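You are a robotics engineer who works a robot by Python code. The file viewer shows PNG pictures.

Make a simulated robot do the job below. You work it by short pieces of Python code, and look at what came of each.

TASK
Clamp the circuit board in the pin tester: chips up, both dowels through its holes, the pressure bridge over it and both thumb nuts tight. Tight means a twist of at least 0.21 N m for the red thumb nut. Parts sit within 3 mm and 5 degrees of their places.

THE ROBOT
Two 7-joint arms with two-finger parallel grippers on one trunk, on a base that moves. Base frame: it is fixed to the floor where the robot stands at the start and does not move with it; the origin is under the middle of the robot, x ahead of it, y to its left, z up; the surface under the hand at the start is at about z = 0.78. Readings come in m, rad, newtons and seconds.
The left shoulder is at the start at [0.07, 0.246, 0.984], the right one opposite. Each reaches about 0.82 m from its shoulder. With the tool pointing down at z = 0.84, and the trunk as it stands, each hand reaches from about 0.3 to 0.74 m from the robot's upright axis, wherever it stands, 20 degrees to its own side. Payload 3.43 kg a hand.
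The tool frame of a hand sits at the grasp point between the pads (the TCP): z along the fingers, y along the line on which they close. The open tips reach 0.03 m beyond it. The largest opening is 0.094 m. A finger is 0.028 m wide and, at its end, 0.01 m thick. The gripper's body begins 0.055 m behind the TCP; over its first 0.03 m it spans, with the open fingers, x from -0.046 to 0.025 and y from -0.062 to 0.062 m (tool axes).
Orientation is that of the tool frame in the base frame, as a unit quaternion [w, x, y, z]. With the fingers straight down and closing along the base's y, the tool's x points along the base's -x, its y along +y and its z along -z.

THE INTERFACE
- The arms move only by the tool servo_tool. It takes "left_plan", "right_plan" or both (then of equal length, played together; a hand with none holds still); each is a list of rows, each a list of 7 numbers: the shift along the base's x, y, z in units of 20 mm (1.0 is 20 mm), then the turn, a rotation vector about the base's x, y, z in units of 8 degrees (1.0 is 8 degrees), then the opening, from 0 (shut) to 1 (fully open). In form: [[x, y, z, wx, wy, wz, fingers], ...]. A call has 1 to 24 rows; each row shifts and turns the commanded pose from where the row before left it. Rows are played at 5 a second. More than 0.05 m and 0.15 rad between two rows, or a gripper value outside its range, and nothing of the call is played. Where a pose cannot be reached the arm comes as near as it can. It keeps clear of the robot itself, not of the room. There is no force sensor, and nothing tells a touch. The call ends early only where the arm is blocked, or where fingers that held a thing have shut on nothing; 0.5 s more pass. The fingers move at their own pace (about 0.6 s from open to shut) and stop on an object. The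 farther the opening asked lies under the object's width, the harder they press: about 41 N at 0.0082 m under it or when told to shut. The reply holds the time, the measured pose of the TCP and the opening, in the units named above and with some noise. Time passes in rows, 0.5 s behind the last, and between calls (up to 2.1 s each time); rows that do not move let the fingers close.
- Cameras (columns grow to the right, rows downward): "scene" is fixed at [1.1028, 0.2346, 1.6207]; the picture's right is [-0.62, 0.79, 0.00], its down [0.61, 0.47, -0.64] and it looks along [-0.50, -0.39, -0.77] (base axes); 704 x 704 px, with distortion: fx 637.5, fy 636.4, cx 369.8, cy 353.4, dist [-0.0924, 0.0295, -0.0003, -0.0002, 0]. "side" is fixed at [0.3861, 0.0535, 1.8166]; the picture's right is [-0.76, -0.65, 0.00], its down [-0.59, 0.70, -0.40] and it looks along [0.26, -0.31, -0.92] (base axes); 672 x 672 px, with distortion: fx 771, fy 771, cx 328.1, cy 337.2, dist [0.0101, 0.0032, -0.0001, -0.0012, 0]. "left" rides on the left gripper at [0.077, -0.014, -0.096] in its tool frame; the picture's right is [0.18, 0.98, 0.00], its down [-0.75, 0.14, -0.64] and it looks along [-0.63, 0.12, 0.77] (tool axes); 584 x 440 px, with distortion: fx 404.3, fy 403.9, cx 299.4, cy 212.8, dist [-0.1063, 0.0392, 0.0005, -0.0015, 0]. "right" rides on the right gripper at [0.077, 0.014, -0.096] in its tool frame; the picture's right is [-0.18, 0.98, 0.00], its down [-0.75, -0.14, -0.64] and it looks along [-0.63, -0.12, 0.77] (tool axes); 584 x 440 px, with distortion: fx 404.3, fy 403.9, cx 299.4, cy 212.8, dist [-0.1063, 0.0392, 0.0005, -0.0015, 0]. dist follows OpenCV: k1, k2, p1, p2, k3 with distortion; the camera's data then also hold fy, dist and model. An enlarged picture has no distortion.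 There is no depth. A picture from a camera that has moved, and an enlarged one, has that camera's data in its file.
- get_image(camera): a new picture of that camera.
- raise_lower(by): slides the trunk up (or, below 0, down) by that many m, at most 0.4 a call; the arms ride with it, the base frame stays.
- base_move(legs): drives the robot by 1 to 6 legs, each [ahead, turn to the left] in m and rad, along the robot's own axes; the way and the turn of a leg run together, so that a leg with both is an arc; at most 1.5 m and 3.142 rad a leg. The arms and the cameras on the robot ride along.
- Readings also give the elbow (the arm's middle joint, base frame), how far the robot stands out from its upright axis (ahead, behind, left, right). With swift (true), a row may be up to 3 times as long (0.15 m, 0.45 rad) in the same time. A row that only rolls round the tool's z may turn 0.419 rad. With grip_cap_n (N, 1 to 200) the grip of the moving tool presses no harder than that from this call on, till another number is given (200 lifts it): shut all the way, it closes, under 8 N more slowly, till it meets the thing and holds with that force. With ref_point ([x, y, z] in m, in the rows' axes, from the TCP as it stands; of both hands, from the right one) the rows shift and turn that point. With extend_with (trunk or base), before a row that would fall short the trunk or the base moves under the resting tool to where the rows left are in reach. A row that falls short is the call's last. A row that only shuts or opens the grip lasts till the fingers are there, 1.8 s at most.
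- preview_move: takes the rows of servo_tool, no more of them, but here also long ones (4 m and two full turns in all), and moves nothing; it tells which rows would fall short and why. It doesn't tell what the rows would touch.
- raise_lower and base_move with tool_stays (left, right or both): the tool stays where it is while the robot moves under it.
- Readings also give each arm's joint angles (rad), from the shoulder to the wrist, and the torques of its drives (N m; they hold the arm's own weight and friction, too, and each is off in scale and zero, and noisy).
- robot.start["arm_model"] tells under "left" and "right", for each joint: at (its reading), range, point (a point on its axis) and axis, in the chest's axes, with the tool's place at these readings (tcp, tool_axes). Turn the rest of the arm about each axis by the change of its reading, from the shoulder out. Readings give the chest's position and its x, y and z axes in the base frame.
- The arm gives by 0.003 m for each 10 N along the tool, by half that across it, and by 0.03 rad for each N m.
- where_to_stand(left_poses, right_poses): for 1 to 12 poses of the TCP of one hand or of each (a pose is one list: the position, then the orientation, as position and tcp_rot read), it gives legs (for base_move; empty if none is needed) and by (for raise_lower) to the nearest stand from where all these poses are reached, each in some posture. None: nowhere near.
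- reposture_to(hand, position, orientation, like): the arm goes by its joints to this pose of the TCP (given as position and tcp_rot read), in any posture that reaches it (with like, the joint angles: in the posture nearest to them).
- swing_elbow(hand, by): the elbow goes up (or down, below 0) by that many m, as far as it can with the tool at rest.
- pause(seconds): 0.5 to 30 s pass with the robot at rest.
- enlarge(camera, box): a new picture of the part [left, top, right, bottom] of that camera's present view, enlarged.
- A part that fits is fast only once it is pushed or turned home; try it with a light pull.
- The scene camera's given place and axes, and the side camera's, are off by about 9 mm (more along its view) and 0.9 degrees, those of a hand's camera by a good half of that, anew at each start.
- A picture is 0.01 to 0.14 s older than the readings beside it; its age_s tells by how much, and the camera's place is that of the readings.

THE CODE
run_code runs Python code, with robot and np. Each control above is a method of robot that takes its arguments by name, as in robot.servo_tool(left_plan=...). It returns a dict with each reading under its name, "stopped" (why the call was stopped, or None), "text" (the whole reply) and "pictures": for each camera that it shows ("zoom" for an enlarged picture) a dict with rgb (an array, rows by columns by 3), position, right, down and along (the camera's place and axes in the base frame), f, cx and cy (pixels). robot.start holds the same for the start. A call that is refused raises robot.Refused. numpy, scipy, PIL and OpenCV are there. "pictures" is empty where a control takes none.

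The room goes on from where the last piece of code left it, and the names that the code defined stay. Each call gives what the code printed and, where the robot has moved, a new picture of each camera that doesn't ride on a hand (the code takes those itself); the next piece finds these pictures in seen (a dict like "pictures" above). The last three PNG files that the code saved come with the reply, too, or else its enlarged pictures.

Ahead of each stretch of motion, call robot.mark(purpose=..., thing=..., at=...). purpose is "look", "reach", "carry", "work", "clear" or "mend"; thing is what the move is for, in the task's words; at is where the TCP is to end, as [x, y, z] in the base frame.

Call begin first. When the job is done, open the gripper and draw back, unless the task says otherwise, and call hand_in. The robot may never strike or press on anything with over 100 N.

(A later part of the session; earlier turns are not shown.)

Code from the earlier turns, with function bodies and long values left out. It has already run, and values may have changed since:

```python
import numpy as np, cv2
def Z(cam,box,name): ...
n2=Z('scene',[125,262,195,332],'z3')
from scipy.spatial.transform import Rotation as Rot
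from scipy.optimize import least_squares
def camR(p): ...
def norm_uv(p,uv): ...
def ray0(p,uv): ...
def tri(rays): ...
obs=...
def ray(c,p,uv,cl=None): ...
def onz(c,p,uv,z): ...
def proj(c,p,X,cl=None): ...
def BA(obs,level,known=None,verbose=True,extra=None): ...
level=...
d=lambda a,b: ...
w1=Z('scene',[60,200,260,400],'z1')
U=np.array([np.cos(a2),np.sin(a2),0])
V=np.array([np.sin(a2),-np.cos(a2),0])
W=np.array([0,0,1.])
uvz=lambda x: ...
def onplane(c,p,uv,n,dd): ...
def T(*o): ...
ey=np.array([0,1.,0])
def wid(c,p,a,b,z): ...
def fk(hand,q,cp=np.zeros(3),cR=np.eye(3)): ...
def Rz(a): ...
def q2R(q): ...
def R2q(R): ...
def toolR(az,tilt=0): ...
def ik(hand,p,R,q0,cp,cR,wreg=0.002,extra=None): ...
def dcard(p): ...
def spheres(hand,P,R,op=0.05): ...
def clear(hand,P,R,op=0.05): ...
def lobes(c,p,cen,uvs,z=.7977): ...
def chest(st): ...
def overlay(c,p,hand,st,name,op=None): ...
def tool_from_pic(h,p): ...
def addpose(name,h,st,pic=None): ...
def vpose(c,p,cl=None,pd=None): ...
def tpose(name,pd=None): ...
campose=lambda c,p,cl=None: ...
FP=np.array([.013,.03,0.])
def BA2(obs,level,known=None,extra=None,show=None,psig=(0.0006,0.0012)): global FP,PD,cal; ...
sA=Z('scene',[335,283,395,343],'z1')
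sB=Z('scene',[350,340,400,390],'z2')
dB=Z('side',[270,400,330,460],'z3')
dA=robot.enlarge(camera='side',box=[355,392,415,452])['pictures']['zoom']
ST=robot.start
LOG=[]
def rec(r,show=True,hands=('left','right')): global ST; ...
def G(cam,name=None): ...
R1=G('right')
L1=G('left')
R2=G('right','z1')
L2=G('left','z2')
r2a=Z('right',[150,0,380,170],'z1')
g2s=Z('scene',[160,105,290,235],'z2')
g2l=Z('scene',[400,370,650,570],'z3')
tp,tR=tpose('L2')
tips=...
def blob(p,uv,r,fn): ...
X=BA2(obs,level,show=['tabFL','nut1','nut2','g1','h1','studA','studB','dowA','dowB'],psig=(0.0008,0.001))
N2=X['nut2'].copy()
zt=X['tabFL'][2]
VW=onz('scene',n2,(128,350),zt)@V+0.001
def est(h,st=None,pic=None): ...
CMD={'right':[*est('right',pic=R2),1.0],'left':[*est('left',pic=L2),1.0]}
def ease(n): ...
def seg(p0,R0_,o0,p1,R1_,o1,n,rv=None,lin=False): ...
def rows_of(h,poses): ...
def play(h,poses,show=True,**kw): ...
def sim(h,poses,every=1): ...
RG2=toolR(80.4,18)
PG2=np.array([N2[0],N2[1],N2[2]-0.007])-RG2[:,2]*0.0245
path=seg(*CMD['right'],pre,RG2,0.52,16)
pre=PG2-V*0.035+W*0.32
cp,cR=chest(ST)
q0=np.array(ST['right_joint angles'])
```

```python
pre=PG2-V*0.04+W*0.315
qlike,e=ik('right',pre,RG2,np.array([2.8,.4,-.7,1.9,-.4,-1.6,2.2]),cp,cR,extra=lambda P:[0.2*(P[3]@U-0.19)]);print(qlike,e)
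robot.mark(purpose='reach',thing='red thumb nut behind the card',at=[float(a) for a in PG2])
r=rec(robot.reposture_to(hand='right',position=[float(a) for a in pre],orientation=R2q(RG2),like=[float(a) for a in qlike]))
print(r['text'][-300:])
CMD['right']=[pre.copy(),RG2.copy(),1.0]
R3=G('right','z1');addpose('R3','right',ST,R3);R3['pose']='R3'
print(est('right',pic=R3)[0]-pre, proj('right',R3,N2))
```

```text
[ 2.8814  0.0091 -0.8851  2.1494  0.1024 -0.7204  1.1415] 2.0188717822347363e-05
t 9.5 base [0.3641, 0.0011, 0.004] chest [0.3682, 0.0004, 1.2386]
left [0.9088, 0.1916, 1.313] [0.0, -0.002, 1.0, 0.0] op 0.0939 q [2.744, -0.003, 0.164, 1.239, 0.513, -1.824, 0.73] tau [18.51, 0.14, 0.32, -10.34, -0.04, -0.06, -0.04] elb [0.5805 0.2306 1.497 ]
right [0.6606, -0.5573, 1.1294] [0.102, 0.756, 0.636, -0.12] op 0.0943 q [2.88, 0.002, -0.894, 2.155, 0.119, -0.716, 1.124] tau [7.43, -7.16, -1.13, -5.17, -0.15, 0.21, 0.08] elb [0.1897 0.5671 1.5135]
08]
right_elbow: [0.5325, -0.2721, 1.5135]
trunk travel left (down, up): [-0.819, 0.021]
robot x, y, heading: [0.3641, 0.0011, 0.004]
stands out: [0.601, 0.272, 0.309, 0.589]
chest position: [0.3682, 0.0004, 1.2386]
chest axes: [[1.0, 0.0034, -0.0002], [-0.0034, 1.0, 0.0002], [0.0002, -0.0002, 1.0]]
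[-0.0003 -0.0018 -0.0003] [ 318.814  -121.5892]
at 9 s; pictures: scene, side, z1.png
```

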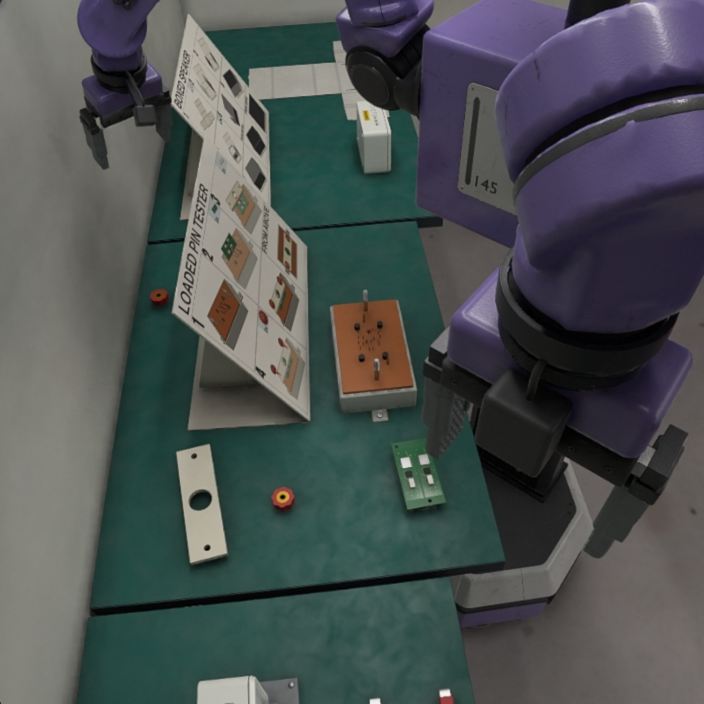

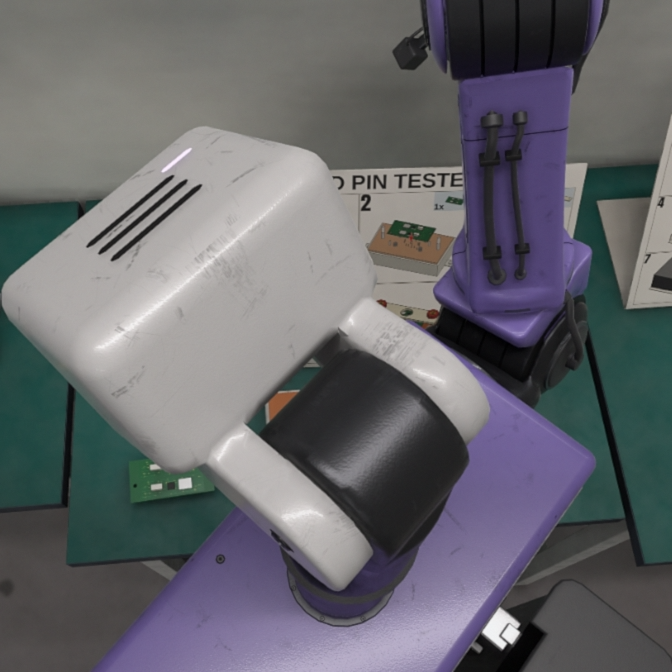

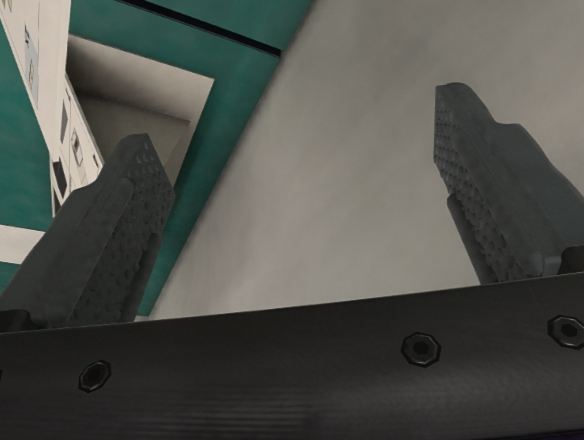

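```python
r3a=Z('right',[220,10,340,100],'z1');r3a['pose']='R3'
r3b=Z('right',[90,250,210,340],'z2');r3b['pose']='R3'
mid1=PG2+U*0.015-V*0.020+W*0.22
mid=PG2+U*0.02-V*0.010+W*0.13
def spline(h,pts,Rs,ops,n):
    "smooth path from the commanded pose through the points"
    from scipy.interpolate import PchipInterpolator
    from scipy.spatial.transform import Slerp
    P=np.array([CMD[h][0]]+list(pts));RR=Rot.from_matrix([CMD[h][1]]+list(Rs));O=np.array([CMD[h][2]]+list(ops))
    dl=np.maximum(np.linalg.norm(np.diff(P,axis=0),axis=1),(RR[1:]*RR[:-1].inv()).magnitude()*0.25)+1e-6
    s=np.r_[0,np.cumsum(dl)];s/=s[-1]; t=np.clip(ease(n),0,1)
    return list(zip(PchipInterpolator(s,P)(t),Slerp(s,RR)(t).as_matrix(),np.interp(t,s,O)))
path=spline('right',[mid1,mid],[RG2,RG2],[.52,.52],8)
sim('right',path+seg(mid,RG2,.52,PG2,RG2,.52,6))
```

```text
0 [0.0861 0.8635 1.1153] 0.0 [ 2.84  0.03 -0.88  2.15  0.11 -0.67  1.13] elb [0.195 0.577 1.509] ('fing', 0.054, 'fing', 0.033)
1 [0.0901 0.8686 1.0937] 0.0 [ 2.79  0.06 -0.85  2.14  0.11 -0.61  1.13] elb [0.198 0.594 1.501] ('fing', 0.049, 'fing', 0.032)
2 [0.0942 0.8741 1.0676] 0.0 [ 2.72  0.11 -0.83  2.13  0.1  -0.53  1.13] elb [0.202 0.615 1.49 ] ('fing', 0.057, 'fing', 0.031)
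3 [0.0976 0.879  1.0392] 0.0 [ 2.64  0.15 -0.8   2.11  0.1  -0.46  1.12] elb [0.207 0.637 1.477] ('body', 0.052, 'body', 0.029)
4 [0.1    0.883  1.0105] 0.0 [ 2.56  0.2  -0.76  2.08  0.09 -0.38  1.12] elb [0.21  0.658 1.46 ] ('cam', 0.037, 'body', 0.025)
5 [0.1017 0.8862 0.9838] 0.0 [ 2.48  0.24 -0.73  2.05  0.09 -0.32  1.12] elb [0.213 0.676 1.444] ('cam', 0.022, 'body', 0.022)
6 [0.1026 0.8884 0.9614] 0.0 [ 2.42  0.28 -0.7   2.02  0.08 -0.27  1.12] elb [0.216 0.691 1.428] ('cam', 0.019, 'body', 0.02)
7 [0.1029 0.8896 0.9455] 0.0 [ 2.37  0.3  -0.68  2.    0.08 -0.24  1.12] elb [0.217 0.7   1.417] ('cam', 0.023, 'body', 0.019)
8 [0.1005 0.8908 0.9298] 0.0 [ 2.32  0.33 -0.66  1.97  0.08 -0.21  1.11] elb [0.216 0.71  1.405] ('cam', 0.031, 'body', 0.018)
9 [0.097  0.8925 0.9069] 0.0 [ 2.25  0.37 -0.64  1.93  0.07 -0.17  1.11] elb [0.215 0.722 1.387] ('wrist', 0.026, 'body', 0.016)
10 [0.0929 0.8946 0.8805] 0.0 [ 2.17  0.41 -0.6   1.88  0.06 -0.13  1.1 ] elb [0.212 0.735 1.364] ('wrist', 0.018, 'body', 0.014)
11 [0.0888 0.8966 0.854 ] 0.0 [ 2.08  0.45 -0.56  1.82  0.06 -0.1   1.1 ] elb [0.21  0.746 1.341] ('wrist', 0.019, 'body', 0.012)
12 [0.0853 0.8983 0.8311] 0.0 [ 2.01  0.49 -0.52  1.76  0.06 -0.07  1.09] elb [0.207 0.754 1.32 ] ('fore', 0.018, 'body', 0.01)
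13 [0.0829 0.8996 0.8155] 0.0 [ 1.95  0.51 -0.49  1.72  0.06 -0.06  1.09] elb [0.205 0.759 1.306] ('fore', 0.014, 'body', 0.009)
at 9 s; pictures: z1.png, z2.png
```

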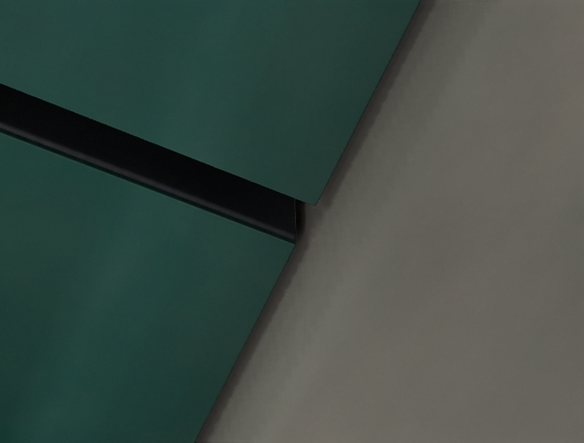

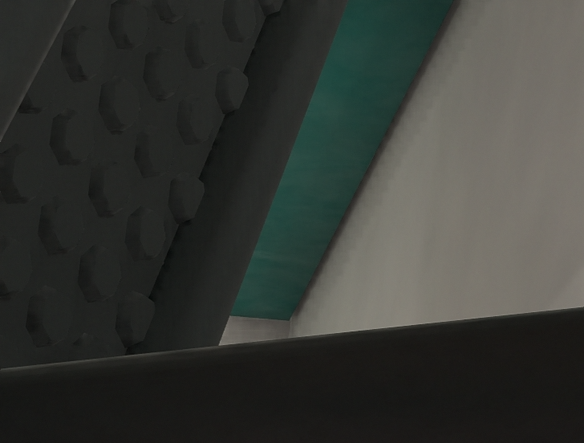

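```python
play('right',path)
R4=G('right','z1');addpose('R4','right',ST,R4);R4['pose']='R4'
print(est('right',pic=R4)[0]-mid, proj('right',R4,N2))
g4s=Z('scene',[60,130,260,330],'z2')
sim('right',seg(mid,RG2,.52,PG2,RG2,.52,4))
```

```text
t 11.6 base [0.3641, 0.0011, 0.004] chest [0.3681, 0.0004, 1.2388]
right [0.6977, -0.5635, 0.9464] [0.099, 0.756, 0.636, -0.122] op 0.048 q [2.351, 0.279, -0.688, 1.993, 0.182, -0.257, 1.042] tau [11.91, -6.01, -2.63, -2.54, -0.08, 0.24, 0.0] elb [0.2252 0.6999 1.4129]
  err mm [ 0.9 -0.5  1. ] deg [-0.02  0.32 -0.3 ]
[ 0.0008 -0.0013  0.0013] [282.8798   6.9332]
0 [0.0989 0.8916 0.9191] 0.0 [ 2.28  0.33 -0.66  1.96  0.17 -0.19  1.02] elb [0.22  0.715 1.395] ('wrist', 0.032, 'body', 0.017)
1 [0.0929 0.8946 0.8805] 0.0 [ 2.16  0.4  -0.6   1.88  0.16 -0.13  1.01] elb [0.215 0.735 1.364] ('wrist', 0.018, 'body', 0.014)
2 [0.087  0.8975 0.8419] 0.0 [ 2.04  0.47 -0.54  1.79  0.15 -0.08  1.01] elb [0.21 0.75 1.33] ('fore', 0.02, 'body', 0.011)
3 [0.0829 0.8996 0.8155] 0.0 [ 1.95  0.5  -0.5   1.72  0.15 -0.06  1.  ] elb [0.206 0.758 1.305] ('fore', 0.014, 'body', 0.009)
at 12 s; pictures: scene, side, z1.png, z2.png
```

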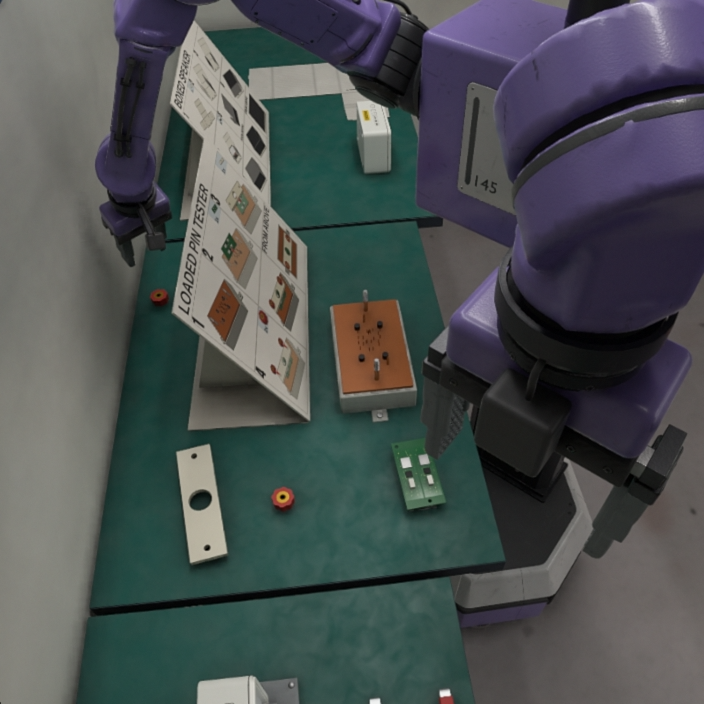

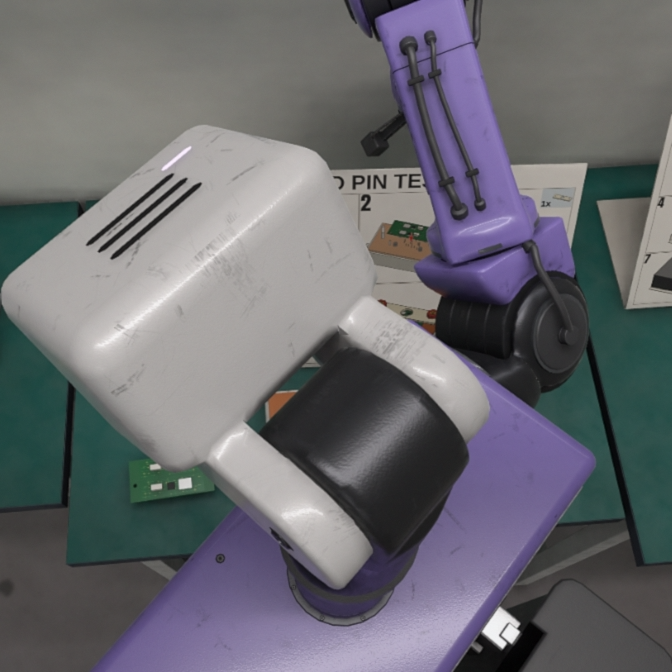

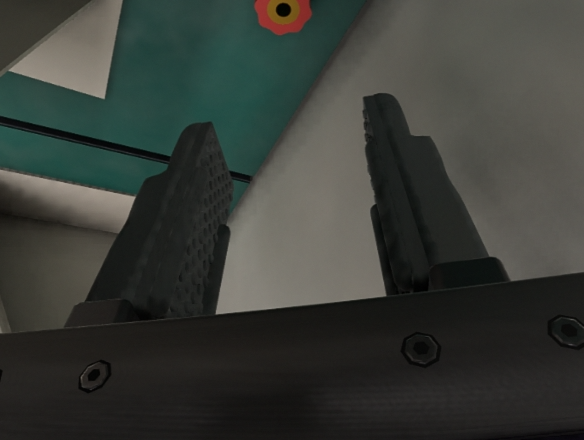

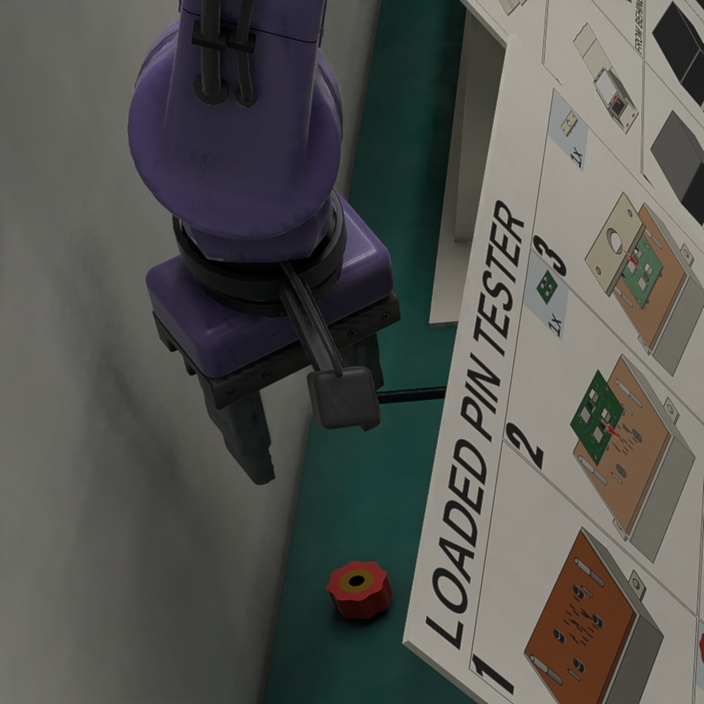

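```python
r4a=Z('right',[233,0,333,75],'z1');r4a['pose']='R4'
def ell(p,uv,r,fn):
    x0,y0=max(int(uv[0]-r),0),max(int(uv[1]-r),0); a=cv2.GaussianBlur(p['rgb'],(0,0),1.0)[y0:y0+2*r,x0:x0+2*r].astype(float)
    m=fn(a).astype(np.uint8); cs,_=cv2.findContours(m,cv2.RETR_EXTERNAL,cv2.CHAIN_APPROX_NONE); c=max(cs,key=cv2.contourArea)
    e=cv2.fitEllipse(c); return (e[0][0]+x0,e[0][1]+y0),e[1],c[:,0,:]+[x0,y0]
c,s,_=ell(r4a,proj('right',r4a,N2),70,lambda a:a[...,0]<70);print(c,s)
obs['nut2'].append(('right',r4a,c))
obs['tabBR']=[('right',r3a,(316,205)),('scene',w1,(313,166))]
X=BA2(obs,level+[['tabFL','tabBR']],show=['tabFL','tabBR','nut1','nut2','studA'],psig=(0.0008,0.001))
N2=X['nut2'].copy()
def lobephase(c,p,C,fn,z):
    m=fn(cv2.GaussianBlur(p['rgb'],(0,0),1.0).astype(float)).astype(np.uint8); cs,_=cv2.findContours(m,cv2.RETR_EXTERNAL,cv2.CHAIN_APPROX_NONE); ct=max(cs,key=cv2.contourArea)[:,0,:]
    H,Wd=m.shape; ct=ct[(ct[:,1]>2)&(ct[:,0]>2)&(ct[:,1]<H-3)&(ct[:,0]<Wd-3)][::2]
    Q=np.array([onz(c,p,u,z) for u in ct])-C; a=np.arctan2(Q[:,1],Q[:,0]); rr=np.hypot(Q[:,0],Q[:,1])
    A=np.c_[np.ones_like(a),np.cos(8*a),np.sin(8*a),np.cos(a),np.sin(a)]; k=np.linalg.lstsq(A,rr,rcond=None)[0]
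    return 'r',k[0],'amp',np.hypot(k[1],k[2]),'lobe az',np.degrees(np.arctan2(k[2],k[1]))/8,'off',k[3:],'rms',np.std(rr-A@k)
print(lobephase('right',r4a,N2,lambda a:(a[...,0]>150)&(a[...,0]>a[...,1]*1.5),N2[2]))
```

```text
(293.87464141845703, 60.44794845581055) (85.12142181396484, 88.1745834350586)
scene [2.4 2.6 4. ] [ 0.38 -0.47  0.51] sd [1.1 1.1 1.4]
side [-3.8 -0.2 -1.2] [-0.03  0.46 -0.06] sd [1.7 1.8 1.4]
left [-4.8  2.3 -3.3] [-0.14  0.23 -0.28] sd [0.4 0.7 0.9]
right [2.  1.7 8.6] [-0.2   0.23 -0.55] sd [0.4 0.7 0.9]
finger [13.771  29.9762  0.8484] cost 31.3 145
L0 [-0.  -0.2 -0.3  0.1 -0.   0. ]
L2 [ 0.   0.3 -0.2 -0.1  0.  -0.1]
R0 [-0.3 -0.7  0.6 -0.4 -0.3 -0.5]
R2 [ 0.3  0.   0.3  0.5 -0.1  0.6]
R3 [-0.4  1.2 -0.4  0.5  0.2 -0.2]
R4 [ 0.3 -0.4  0.1 -0.1 -0.1  0. ]
tips [0.9, 3.3, 0.7, 2.9, 3.7, 1.1, 1.0, 0.2, 1.9, 1.3, 0.2, 1.5, 0.6, 1.3, 0.5, 0.5, 1.3, 1.2]
studA [ 0.5107 -0.2444  0.8763] [0.1935 0.5321] sd [0.6 0.6 1.3] [0.2, 0.5, 1.1]
nut1 [ 0.8481 -0.13    0.7989] [0.5145 0.6867] sd [0.7 0.6 1.4] [0.5, 0.3, 0.5, 0.2]
nut2 [ 0.6875 -0.5937  0.7989] [0.0751 0.9052] sd [0.7 1.  1.5] [0.1, 0.1]
tabFL [0.7284 0.167  0.7782] [0.637  0.3908] sd [0.8 0.7 1.4] [0.3, 0.3, 0.4]
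tabBR [ 0.596  -0.7497  0.7782] [-0.0994  0.9526] sd [1.  1.5 1.4] [0.3, 0.7]
Traceback (most recent call last):
  File "code27", line 18, in <module>
    print(lobephase('right',r4a,N2,lambda a:(a[...,0]>150)&(a[...,0]>a[...,1]*1.5),N2[2]))
          ~~~~~~~~~^^^^^^^^^^^^^^^^^^^^^^^^^^^^^^^^^^^^^^^^^^^^^^^^^^^^^^^^^^^^^^^^^^^^^^
  File "code27", line 13, in lobephase
    m=fn(cv2.GaussianBlur(p['rgb'],(0,0),1.0).astype(float)).astype(np.uint8); cs,_=cv2.findContours(m,cv2.RETR_EXTERNAL,cv2.CHAIN_APPROX_NONE); ct=max(cs,key=cv2.contourArea)[:,0,:]
                                                                                                                                                    ~~~^^^^^^^^^^^^^^^^^^^^^^^^
ValueError: max() iterable argument is empty
at 12 s; pictures: z1.png
```

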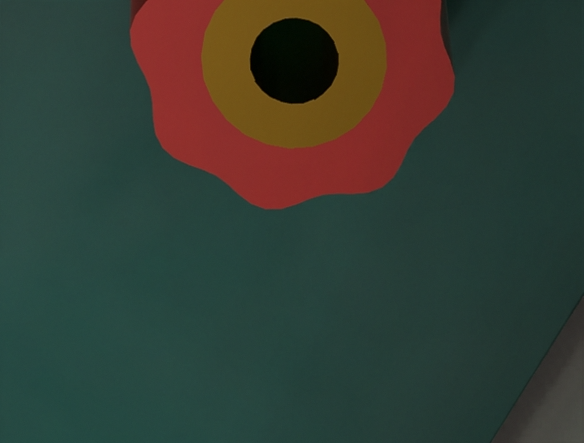

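```python
print(lobephase('right',r4a,N2,lambda a:(a[...,0]>100)&(a[...,0]>a[...,2]*1.8),N2[2]))
VW=onz('right',r4a,(540,362),X['tabFL'][2])@V+0.002;print('VW',VW);cTL,cTR,cBL=X['cardTL'],X['cardTR'],X['cardBL']
PG2=np.array([N2[0],N2[1],N2[2]-0.007])-RG2[:,2]*0.0245
low=PG2-RG2[:,2]*0.025
cp,cR=chest(ST);q,e=ik('right',PG2,RG2,np.array(ST['right_joint angles']),cp,cR);P,Rt,_=fk('right',q,cp,cR)
print({k:round(float(VW-(p@V).max()-r),4) for k,(p,r) in spheres('right',P,Rt,.048).items()})
play('right',seg(*CMD['right'],low,RG2,.52,7))
R5=G('right','z1');addpose('R5','right',ST,R5);R5['pose']='R5'
print(est('right',pic=R5)[0]-low, proj('right',R5,N2))
g5s=Z('scene',[70,130,270,330],'z2')
```

```text
('r', np.float64(0.015243111275117472), 'amp', np.float64(0.0007683897203019164), 'lobe az', np.float64(12.762639402489963), 'off', array([-0.0001, -0.    ]), 'rms', np.float64(3.7904216285351826e-05))
VW 0.9557202272364725
{'upper': 0.1368, 'fore': 0.0424, 'wrist': 0.0294, 'ring': 0.0308, 'cam': 0.0876, 'body': 0.0105, 'fing': 0.0142}
t 13.5 base [0.3641, 0.0011, 0.004] chest [0.3683, 0.0002, 1.2389]
right [0.6909, -0.5797, 0.8378] [0.099, 0.756, 0.636, -0.122] op 0.048 q [2.025, 0.464, -0.539, 1.787, 0.171, -0.084, 0.998] tau [12.22, -4.47, -2.42, -1.79, -0.08, 0.24, -0.02] elb [0.2128 0.7539 1.3258]
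  err mm [-0.1 -1.  -0.7] deg [-0.02  0.32 -0.3 ]
[-0.0005 -0.0016 -0.0005] [294.7212 130.0213]
at 13 s; pictures: scene, side, z1.png, z2.png
```

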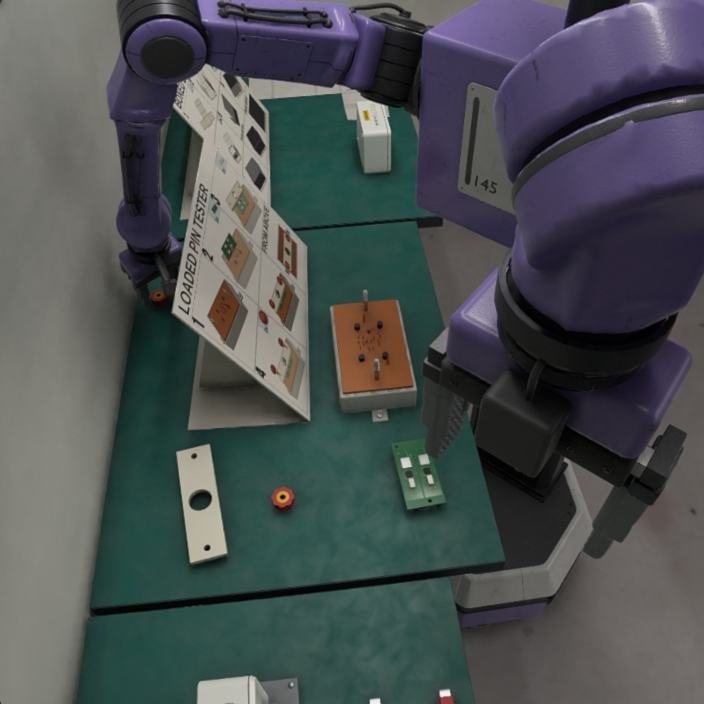

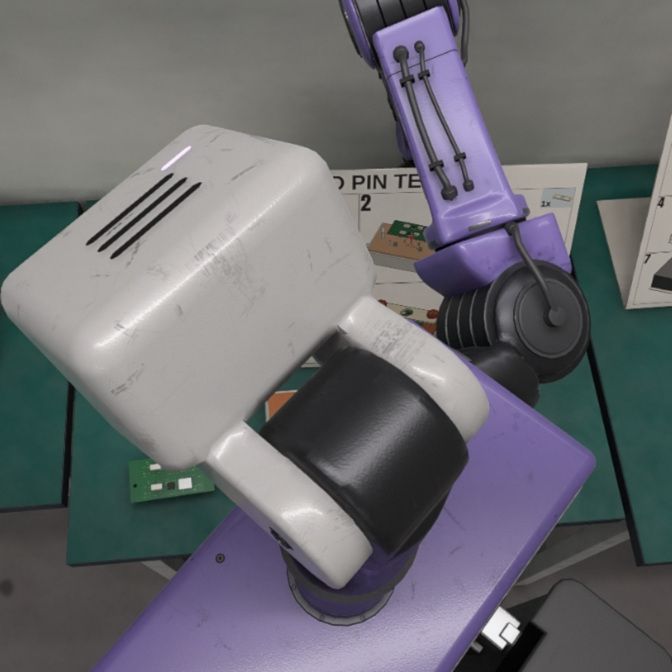

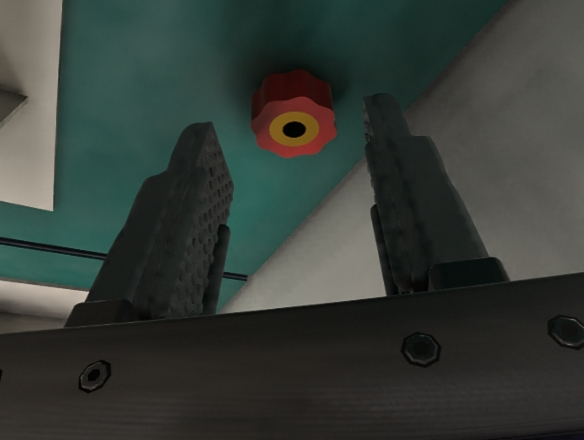

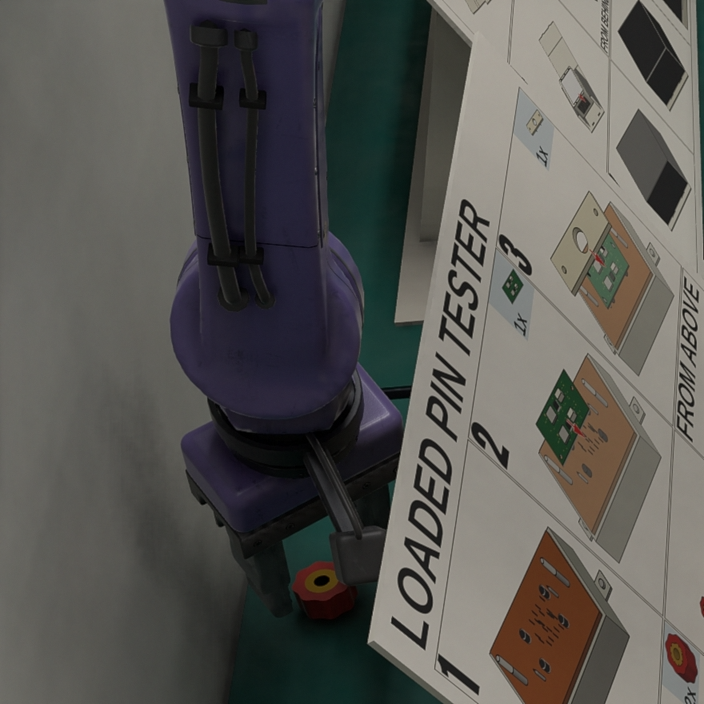

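```python
r5a=Z('right',[224,60,364,170],'z1');r5a['pose']='R5'
brass=lambda a:(a[...,1]>a[...,2]*1.7)&(a[...,0]>a[...,2]*2)&(a[...,0]>50)
def circfit(c,p,ct,rad,nrm,C0):
    "centre of a circle of known radius and normal from its outline"
    rs=[ray(c,p,u) for u in ct[::4]]; O=rs[0][0];D=np.array([d for o,d in rs])
    def f(C):
        t=((C-O)@nrm)/(D@nrm); return np.linalg.norm(O+D*t[:,None]-C,axis=1)-rad
    s=least_squares(f,C0,loss='soft_l1',f_scale=1e-4,x_scale=1e-3); return s.x,np.std(s.fun)
c,s,ct=ell(r5a,proj('right',r5a,N2),110,brass)
Q=np.array([onz('right',r5a,u,N2[2]) for u in ct[::4]]);C=circfit('right',r5a,ct,0.009,W,N2);print(c,s,Q.mean(0),np.linalg.norm(Q-Q.mean(0),axis=1).mean(),C)
c4,s,ct4=ell(r4a,proj('right',r4a,N2),130,brass);ct4=ct4[ct4[:,1]>2];print(circfit('right',r4a,ct4,0.009,W,N2))
tp,tR=tpose('R5');Cn=onz('right',r5a,proj('right',r5a,C[0]),N2[2]);print('nut in tool',(Cn-tp)@tR,Cn-N2)
tgt=CMD['right'][0]+(Cn-W*0.007-RG2[:,2]*0.0245-tp);print(tgt-PG2)
assert np.linalg.norm(tgt-PG2)<0.003
play('right',seg(*CMD['right'],tgt,RG2,.47,4)+[(tgt,RG2,.47),(tgt,RG2,0.0)],grip_cap_n=30)
R6=G('right','z2');addpose('R6','right',ST,R6);R6['pose']='R6'
r6a=Z('right',[214,75,394,215],'z3');r6a['pose']='R6'
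```

```text
(291.72762298583984, 279.3206024169922) (137.89511108398438, 195.47152709960938) [ 0.6874 -0.5932  0.7989] 0.009051014744501566 (array([ 0.6875, -0.5928,  0.7995]), np.float64(4.02238702710807e-05))
(array([ 0.6877, -0.5928,  0.8005]), np.float64(3.6168565171432444e-05))
nut in tool [-0.0002 -0.0001  0.0415] [-0.0002  0.0003  0.    ]
[0.     0.0022 0.0007]
t 15.9 base [0.3641, 0.0011, 0.004] chest [0.3682, 0.0004, 1.2388]
right [0.6887, -0.5833, 0.8152] [0.099, 0.753, 0.639, -0.121] op 0.0307 q [1.944, 0.501, -0.497, 1.719, 0.169, -0.068, 0.99] tau [11.83, -3.79, -2.47, -1.87, -0.01, 0.24, 0.02] elb [0.207  0.7598 1.3091]
  err mm [-0.2  0.1 -0.7] deg [0.06 0.31 0.19]
at 16 s; pictures: scene, side, z1.png, z2.png, z3.png
```

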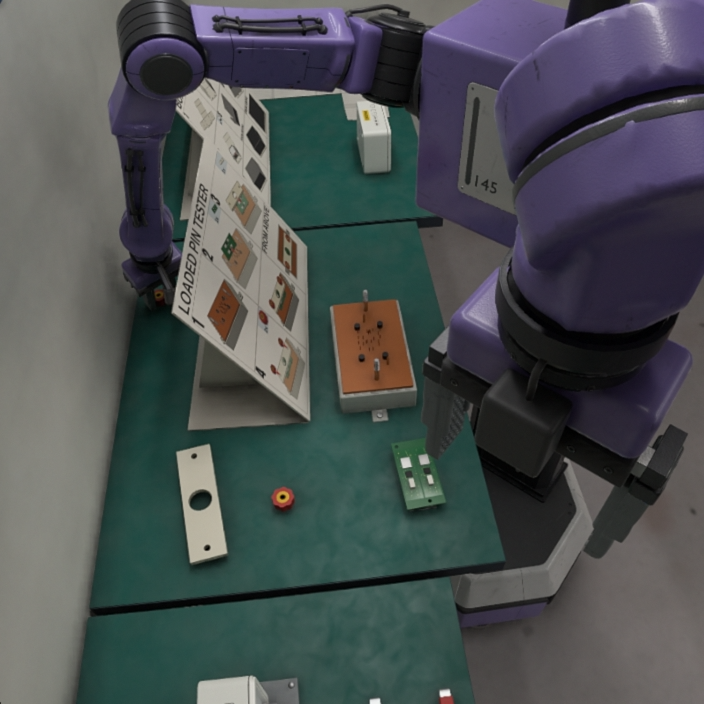

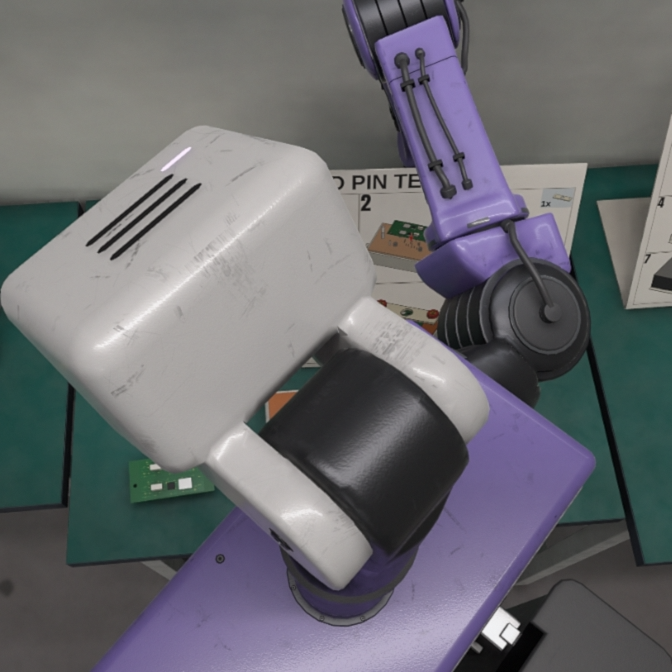

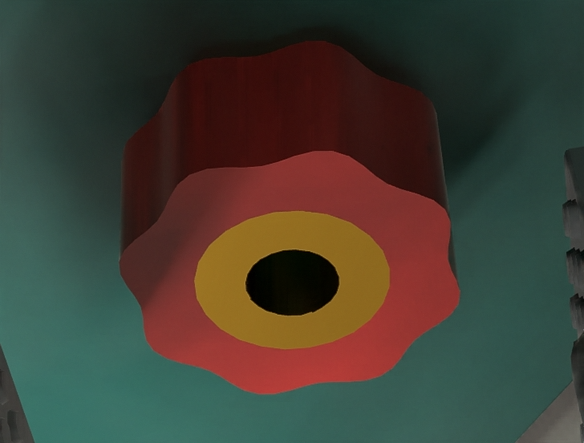

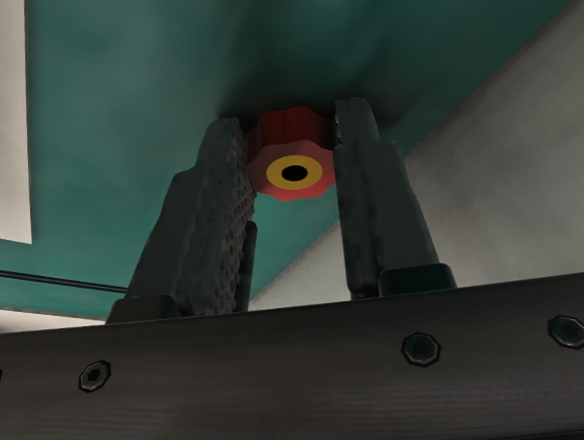

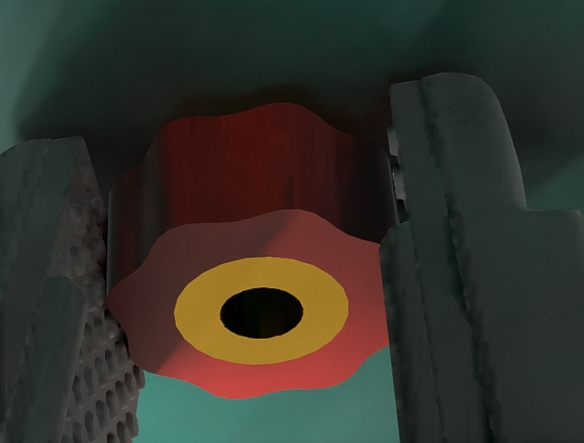

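```python
c,s,ct=ell(r6a,(261,311),110,brass);tp,tR=tpose('R6');C=circfit('right',r6a,ct,0.009,W,N2);print(c,s,C)
NUT2_loc=(C[0]-tp)@tR;NUT2_ax=W@tR;print('nut in tool',NUT2_loc,NUT2_ax)
up=PG2-V*0.04+W*0.315
robot.mark(purpose='carry',thing='red thumb nut from behind the card',at=[float(a) for a in up])
path=spline('right',[PG2+U*0.005-V*0.005+W*0.03,PG2+U*0.015-V*0.012+W*0.13,PG2+U*0.012-V*0.021+W*0.22,up],[RG2]*4,[0]*4,13)
play('right',path)
R7=G('right','z1')
BC=(X['b1']+X['b2']+X['b3']+X['b4'])/4;TC=(X['studA']+X['studB'])/2;GC=(X['g1']+X['g2'])/2
def at(p,z):return np.array([p[0],p[1],z])
def simseq(h,q,cp,cR,way):
    P,R,_=fk(h,q,cp,cR);p=P[7];az=way[0][2]
    for name,p1,az1 in way[1:]:
        mx=0;mc=9
        for a in np.linspace(0,1,11)[1:]:
            qn,e=ik(h,p+(p1-p)*a,toolR(az+(az1-az)*a),q,cp,cR);mx=max(mx,np.abs(qn-q).max());q=qn
            P,R,_=fk(h,q,cp,cR);mc=min(mc,clear(h,P,R)[1])
        p,az=p1,az1;print('  ',name,round(e,4),np.round(q,2),'step',round(mx,2),'elb',np.round(uvz(P[3]),2),mc)
for s_,hd in((0.07,-50),(0.1,-60)):
    a=np.radians(hd);b=np.array([0.364,0.001,0])-s_*np.array([np.cos(a/2),np.sin(a/2),0]);cp=at(b,1.239);print(s_,hd,uvz(cp))
    for a0,a1 in((48.3,224.7),(228.3,44.7)):
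        simseq('left',np.array(ST['left_joint angles']),cp,Rz(a),[('',0,180+hd),('overB',at(BC,.9),a0),('B',at(BC,.825),a0),('overT',at(TC,.94),a1),('T',at(TC,.865),a1),('overT',at(TC,.94),a1),('mid',at(BC,.93)+V*.1,a1),('G',at(GC,.815),a1+9.6),('mid',at(BC,.93)+V*.1,a1),('T',at(TC,.9),a1),('N',at(X['nut1'],.815),152),('SB',at(X['studB'],.9),250),('SB',at(X['studB'],.9),130),('SB',at(X['studB'],.9),0)])
print('head',onplane('side',seen['side'],(100,211),ey,0),onplane('side',seen['side'],(3,295),W,onplane('side',seen['side'],(100,211),ey,0)[2]))
```

```text
(260.70240783691406, 309.88475799560547) (107.58866882324219, 175.22003173828125) (array([ 0.6871, -0.5919,  0.7999]), np.float64(5.364893374290249e-05))
nut in tool [-0.0023 -0.0001  0.0164] [-0.308  -0.0053 -0.9514]
t 19.0 base [0.3641, 0.0011, 0.004] chest [0.3678, 0.0007, 1.2385]
right [0.6605, -0.5573, 1.1289] [0.1, 0.755, 0.637, -0.119] op 0.0307 q [2.841, -0.023, -0.911, 2.15, 0.202, -0.716, 1.052] tau [8.21, -7.03, -2.14, -5.72, -0.07, 0.09, 0.07] elb [0.2032 0.5666 1.5119]
  err mm [ 0.1  0.6 -0.7] deg [ 0.12  0.01 -0.1 ]
0.07 -50 [0.236  0.1886 1.239 ]
   overB 0.0 [ 2.35 -0.05 -0.16  2.48 -0.93  0.22 -0.69] step 0.35 elb [0.45 0.5  1.42] 0.16
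   B 0.0 [ 2.01 -0.18 -0.19  2.31 -0.82  0.43 -0.78] step 0.04 elb [0.41 0.54 1.33] 0.159
   overT 0.0 [ 2.56 -0.4   0.48  2.17  0.2  -0.33  2.24] step 0.59 elb [0.34 0.43 1.44] 0.12
   T 0.0 [ 2.24 -0.4   0.41  2.05 -0.53 -0.18  2.83] step 0.09 elb [0.34 0.49 1.38] 0.086
   overT 0.0 [ 2.46 -0.23  0.53  2.17 -0.47 -0.37  2.83] step 0.02 elb [0.38 0.47 1.44] 0.09
   mid 0.0 [ 2.46  0.34 -0.03  2.21 -0.78 -0.37  2.35] step 0.07 elb [0.56 0.48 1.43] 0.096
   G 0.0 [ 1.64  0.36  0.39  0.99 -0.39 -0.88  2.21] step 0.18 elb [0.55 0.56 1.23] 0.016
   mid 0.0 [ 2.46  0.33 -0.03  2.21 -0.75 -0.36  2.32] step 0.18 elb [0.56 0.48 1.43] 0.016
   T 0.0 [ 2.35 -0.33  0.47  2.11 -0.47 -0.26  2.8 ] step 0.08 elb [0.35 0.48 1.41] 0.088
   N 0.0 [ 1.88  0.6   0.34  1.63 -1.01 -0.63  1.17] step 0.21 elb [0.61 0.53 1.29] 0.019
   SB 0.0 [ 2.38 -0.26  0.3   2.26 -0.23 -0.1   2.76] step 0.22 elb [0.38 0.48 1.42] 0.037
   SB 0.0 [ 2.31 -0.05  0.36  2.26 -1.19 -0.28  1.61] step 0.14 elb [0.43 0.51 1.41] 0.105
   SB 0.0 [ 2.16  0.28  0.5   2.26 -1.42 -0.65 -0.44] step 0.22 elb [0.52 0.53 1.37] 0.105
   overB 0.0 [ 2.39  0.21 -0.12  2.48  0.51  0.16  0.89] step 0.25 elb [0.52 0.5  1.42] 0.146
   B 0.0 [ 2.07  0.35 -0.03  2.31  0.38  0.34  0.86] step 0.03 elb [0.56 0.54 1.34] 0.159
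   overT 0.0 [ 2.45 -0.21  0.54  2.17 -0.53 -0.39 -0.25] step 0.16 elb [0.39 0.47 1.44] 0.12
   T 0.0 [ 2.24 -0.39  0.41  2.05 -0.6  -0.19 -0.25] step 0.02 elb [0.34 0.49 1.38] 0.086
   overT 0.0 [ 2.45 -0.21  0.54  2.17 -0.53 -0.39 -0.25] step 0.02 elb [0.39 0.47 1.44] 0.09
   mid 0.0 [ 2.46  0.37 -0.02  2.21 -0.83 -0.39 -0.74] step 0.07 elb [0.57 0.48 1.43] 0.096
   G 0.0 [ 1.64  0.37  0.42  0.99 -0.43 -0.89 -0.92] step 0.18 elb [0.55 0.56 1.23] 0.072
   mid 0.0 [ 2.46  0.36 -0.02  2.21 -0.81 -0.38 -0.77] step 0.18 elb [0.56 0.48 1.43] 0.072
   T 0.0 [ 2.35 -0.32  0.47  2.11 -0.53 -0.27 -0.28] step 0.08 elb [0.36 0.48 1.41] 0.088
   N 0.0 [ 1.94  0.17 -0.05  1.63  0.06 -0.36  0.33] step 0.09 elb [0.5  0.56 1.31] 0.028
   SB 0.0 [ 2.42 -0.4   0.26  2.26  0.98 -0.16  1.67] step 0.2 elb [0.34 0.46 1.42] 0.037
   SB 0.0 [ 2.39 -0.28  0.29  2.26 -0.06 -0.1   0.51] step 0.13 elb [0.37 0.48 1.42] 0.105
   SB 0.0 [ 2.32 -0.08  0.35  2.26 -1.14 -0.24 -0.72] step 0.14 elb [0.42 0.5  1.41] 0.105
0.1 -60 [0.2338 0.1578 1.239 ]
   overB 0.0 [ 2.32  0.06 -0.37  2.5  -1.07  0.32 -0.66] step 0.45 elb [0.42 0.52 1.42] 0.147
   B 0.0 [ 1.97 -0.02 -0.33  2.32 -0.91  0.52 -0.77] step 0.04 elb [0.39 0.56 1.33] 0.159
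   overT 0.0 [ 2.57 -0.4   0.28  2.25  0.72 -0.32  1.75] step 0.54 elb [0.3  0.42 1.44] 0.12
   T 0.0 [ 2.26 -0.38  0.22  2.12  0.68 -0.11  1.64] step 0.03 elb [0.29 0.48 1.39] 0.086
   overT 0.0 [ 2.57 -0.4   0.28  2.25  0.72 -0.32  1.75] step 0.03 elb [0.3  0.42 1.44] 0.09
   mid 0.0 [ 2.46  0.19 -0.33  2.24  0.38 -0.25  1.21] step 0.07 elb [0.47 0.5  1.44] 0.096
   G 0.0 [ 1.7   0.22 -0.25  1.05  0.56 -0.79  1.67] step 0.17 elb [0.45 0.58 1.25] 0.016
   mid 0.0 [ 2.46  0.19 -0.33  2.24  0.36 -0.25  1.23] step 0.17 elb [0.47 0.5  1.44] 0.016
   T 0.0 [ 2.4  -0.39  0.25  2.19  0.7  -0.2   1.69] step 0.07 elb [0.29 0.45 1.42] 0.088
   N 0.0 [ 1.98  0.45 -0.09  1.66 -0.22 -0.35  0.49] step 0.15 elb [0.52 0.56 1.32] 0.019
   SB 0.0 [ 2.37 -0.17  0.11  2.32  0.8  -0.06  1.7 ] step 0.13 elb [0.35 0.49 1.42] 0.037
   SB 0.0 [ 2.36 -0.11  0.13  2.32 -0.25 -0.05  0.61] step 0.11 elb [0.36 0.49 1.42] 0.105
   SB 0.0 [ 2.34  0.05  0.17  2.32 -1.32 -0.19 -0.6 ] step 0.15 elb [0.41 0.51 1.42] 0.105
   overB 0.0 [ 2.47  0.44 -0.34  2.5   0.61  0.2   0.65] step 0.29 elb [0.54 0.5  1.42] 0.147
   B 0.0 [ 2.15  0.65 -0.18  2.32  0.45  0.39  0.61] step 0.03 elb [0.58 0.53 1.34] 0.159
   overT 0.0 [ 2.48 -0.13  0.35  2.24 -0.4  -0.3  -0.42] step 0.16 elb [0.36 0.47 1.45] 0.12
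   T 0.0 [ 2.23 -0.28  0.26  2.12 -0.46 -0.1  -0.43] step 0.03 elb [0.31 0.49 1.39] 0.086
   overT 0.0 [ 2.48 -0.13  0.35  2.24 -0.4  -0.3  -0.42] step 0.03 elb [0.36 0.47 1.45] 0.09
   mid 0.0 [ 2.54  0.45 -0.26  2.23 -0.73 -0.33 -0.91] step 0.07 elb [0.54 0.48 1.44] 0.096
   G 0.0 [ 1.69  0.55  0.29  1.05 -0.34 -0.83 -1.01] step 0.17 elb [0.53 0.57 1.24] 0.072
   mid 0.0 [ 2.54  0.44 -0.26  2.23 -0.7  -0.32 -0.95] step 0.17 elb [0.54 0.48 1.44] 0.072
   T 0.0 [ 2.35 -0.22  0.3   2.19 -0.38 -0.18 -0.48] step 0.07 elb [0.33 0.48 1.42] 0.088
   N 0.0 [ 1.97  0.34 -0.18  1.66  0.22 -0.34  0.14] step 0.1 elb [0.49 0.57 1.32] 0.028
   SB 0.0 [ 2.38 -0.22  0.1   2.32  1.18 -0.11  1.37] step 0.15 elb [0.34 0.48 1.42] 0.037
   SB 0.0 [ 2.37 -0.13  0.12  2.32  0.14 -0.05  0.24] step 0.13 elb [0.36 0.49 1.42] 0.105
   SB 0.0 [ 2.36 -0.06  0.14  2.32 -0.99 -0.09 -0.92] step 0.12 elb [0.38 0.5  1.42] 0.105
head [0.5258 0.     1.6147] [0.5261 0.0382 1.6147]
at 19 s; pictures: scene, side, z1.png
```

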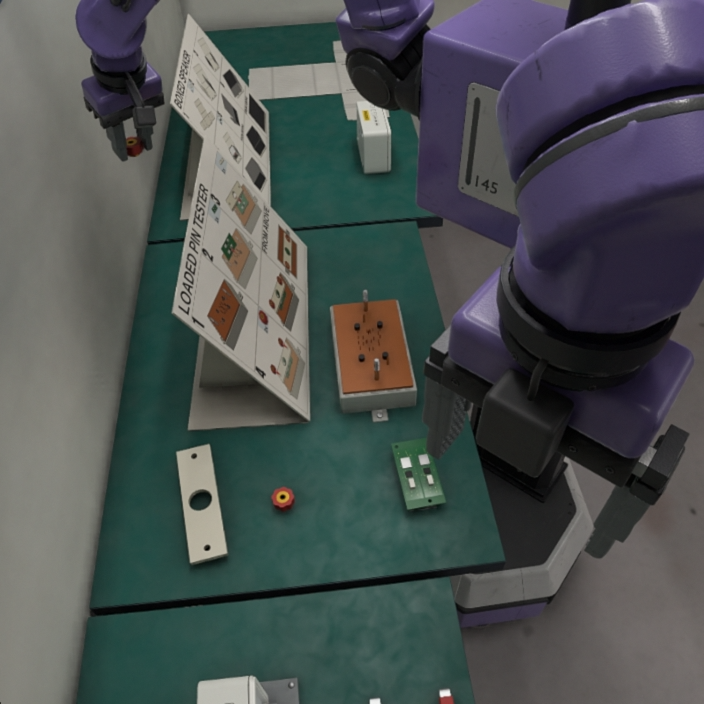

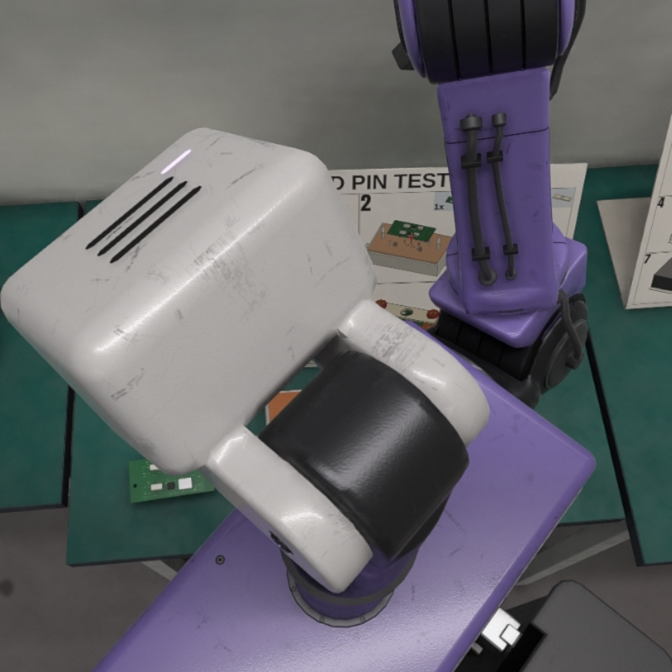

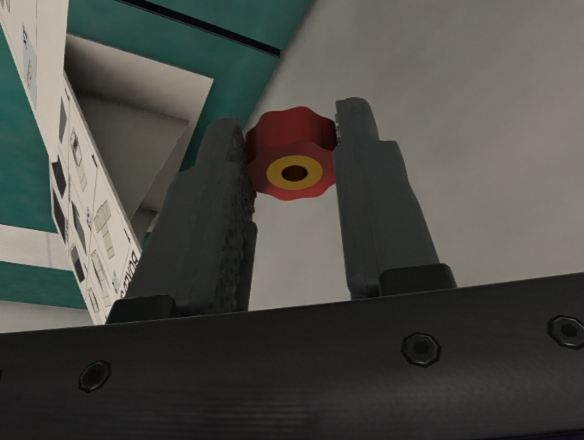

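```python
robot.mark(purpose='reach',thing='circuit board',at=[float(a) for a in at(BC,.825)])
r=rec(robot.base_move(legs=[[-0.097,float(np.radians(-48.5))]]))
R8=G('right');L8=G('left','z1')
addpose('L8','left',ST,L8);L8['pose']='L8'
CMD['right']=[*est('right',pic=R8),0.0];CMD['left']=[*est('left',pic=L8),1.0]
print(uvz(CMD['left'][0]),uvz(CMD['right'][0]),uvz(chest(ST)[0]))
```

```text
t 21.8 base [0.2835, 0.0373, -0.838] chest [0.2846, 0.0384, 1.2385]
left [0.787, -0.2395, 1.3136] [0.0, 0.408, 0.913, 0.0] op 0.0939 q [2.744, -0.003, 0.164, 1.237, 0.513, -1.826, 0.731] tau [18.23, 1.02, -0.14, -10.88, 0.09, -0.12, -0.05] elb [0.4579 0.3891 1.4926]
right [0.0632, -0.5521, 1.1302] [0.043, 0.949, 0.273, -0.151] op 0.0307 q [2.841, -0.023, -0.911, 2.15, 0.202, -0.716, 1.052] tau [7.77, -6.15, -2.07, -5.75, -0.1, 0.08, 0.04] elb [-0.0412  0.3357  1.5124]
[0.3945 0.7213 1.3139] [-0.3417  0.4385  1.1296] [0.2301 0.1719 1.2385]
at 22 s; pictures: scene, side, z1.png
```

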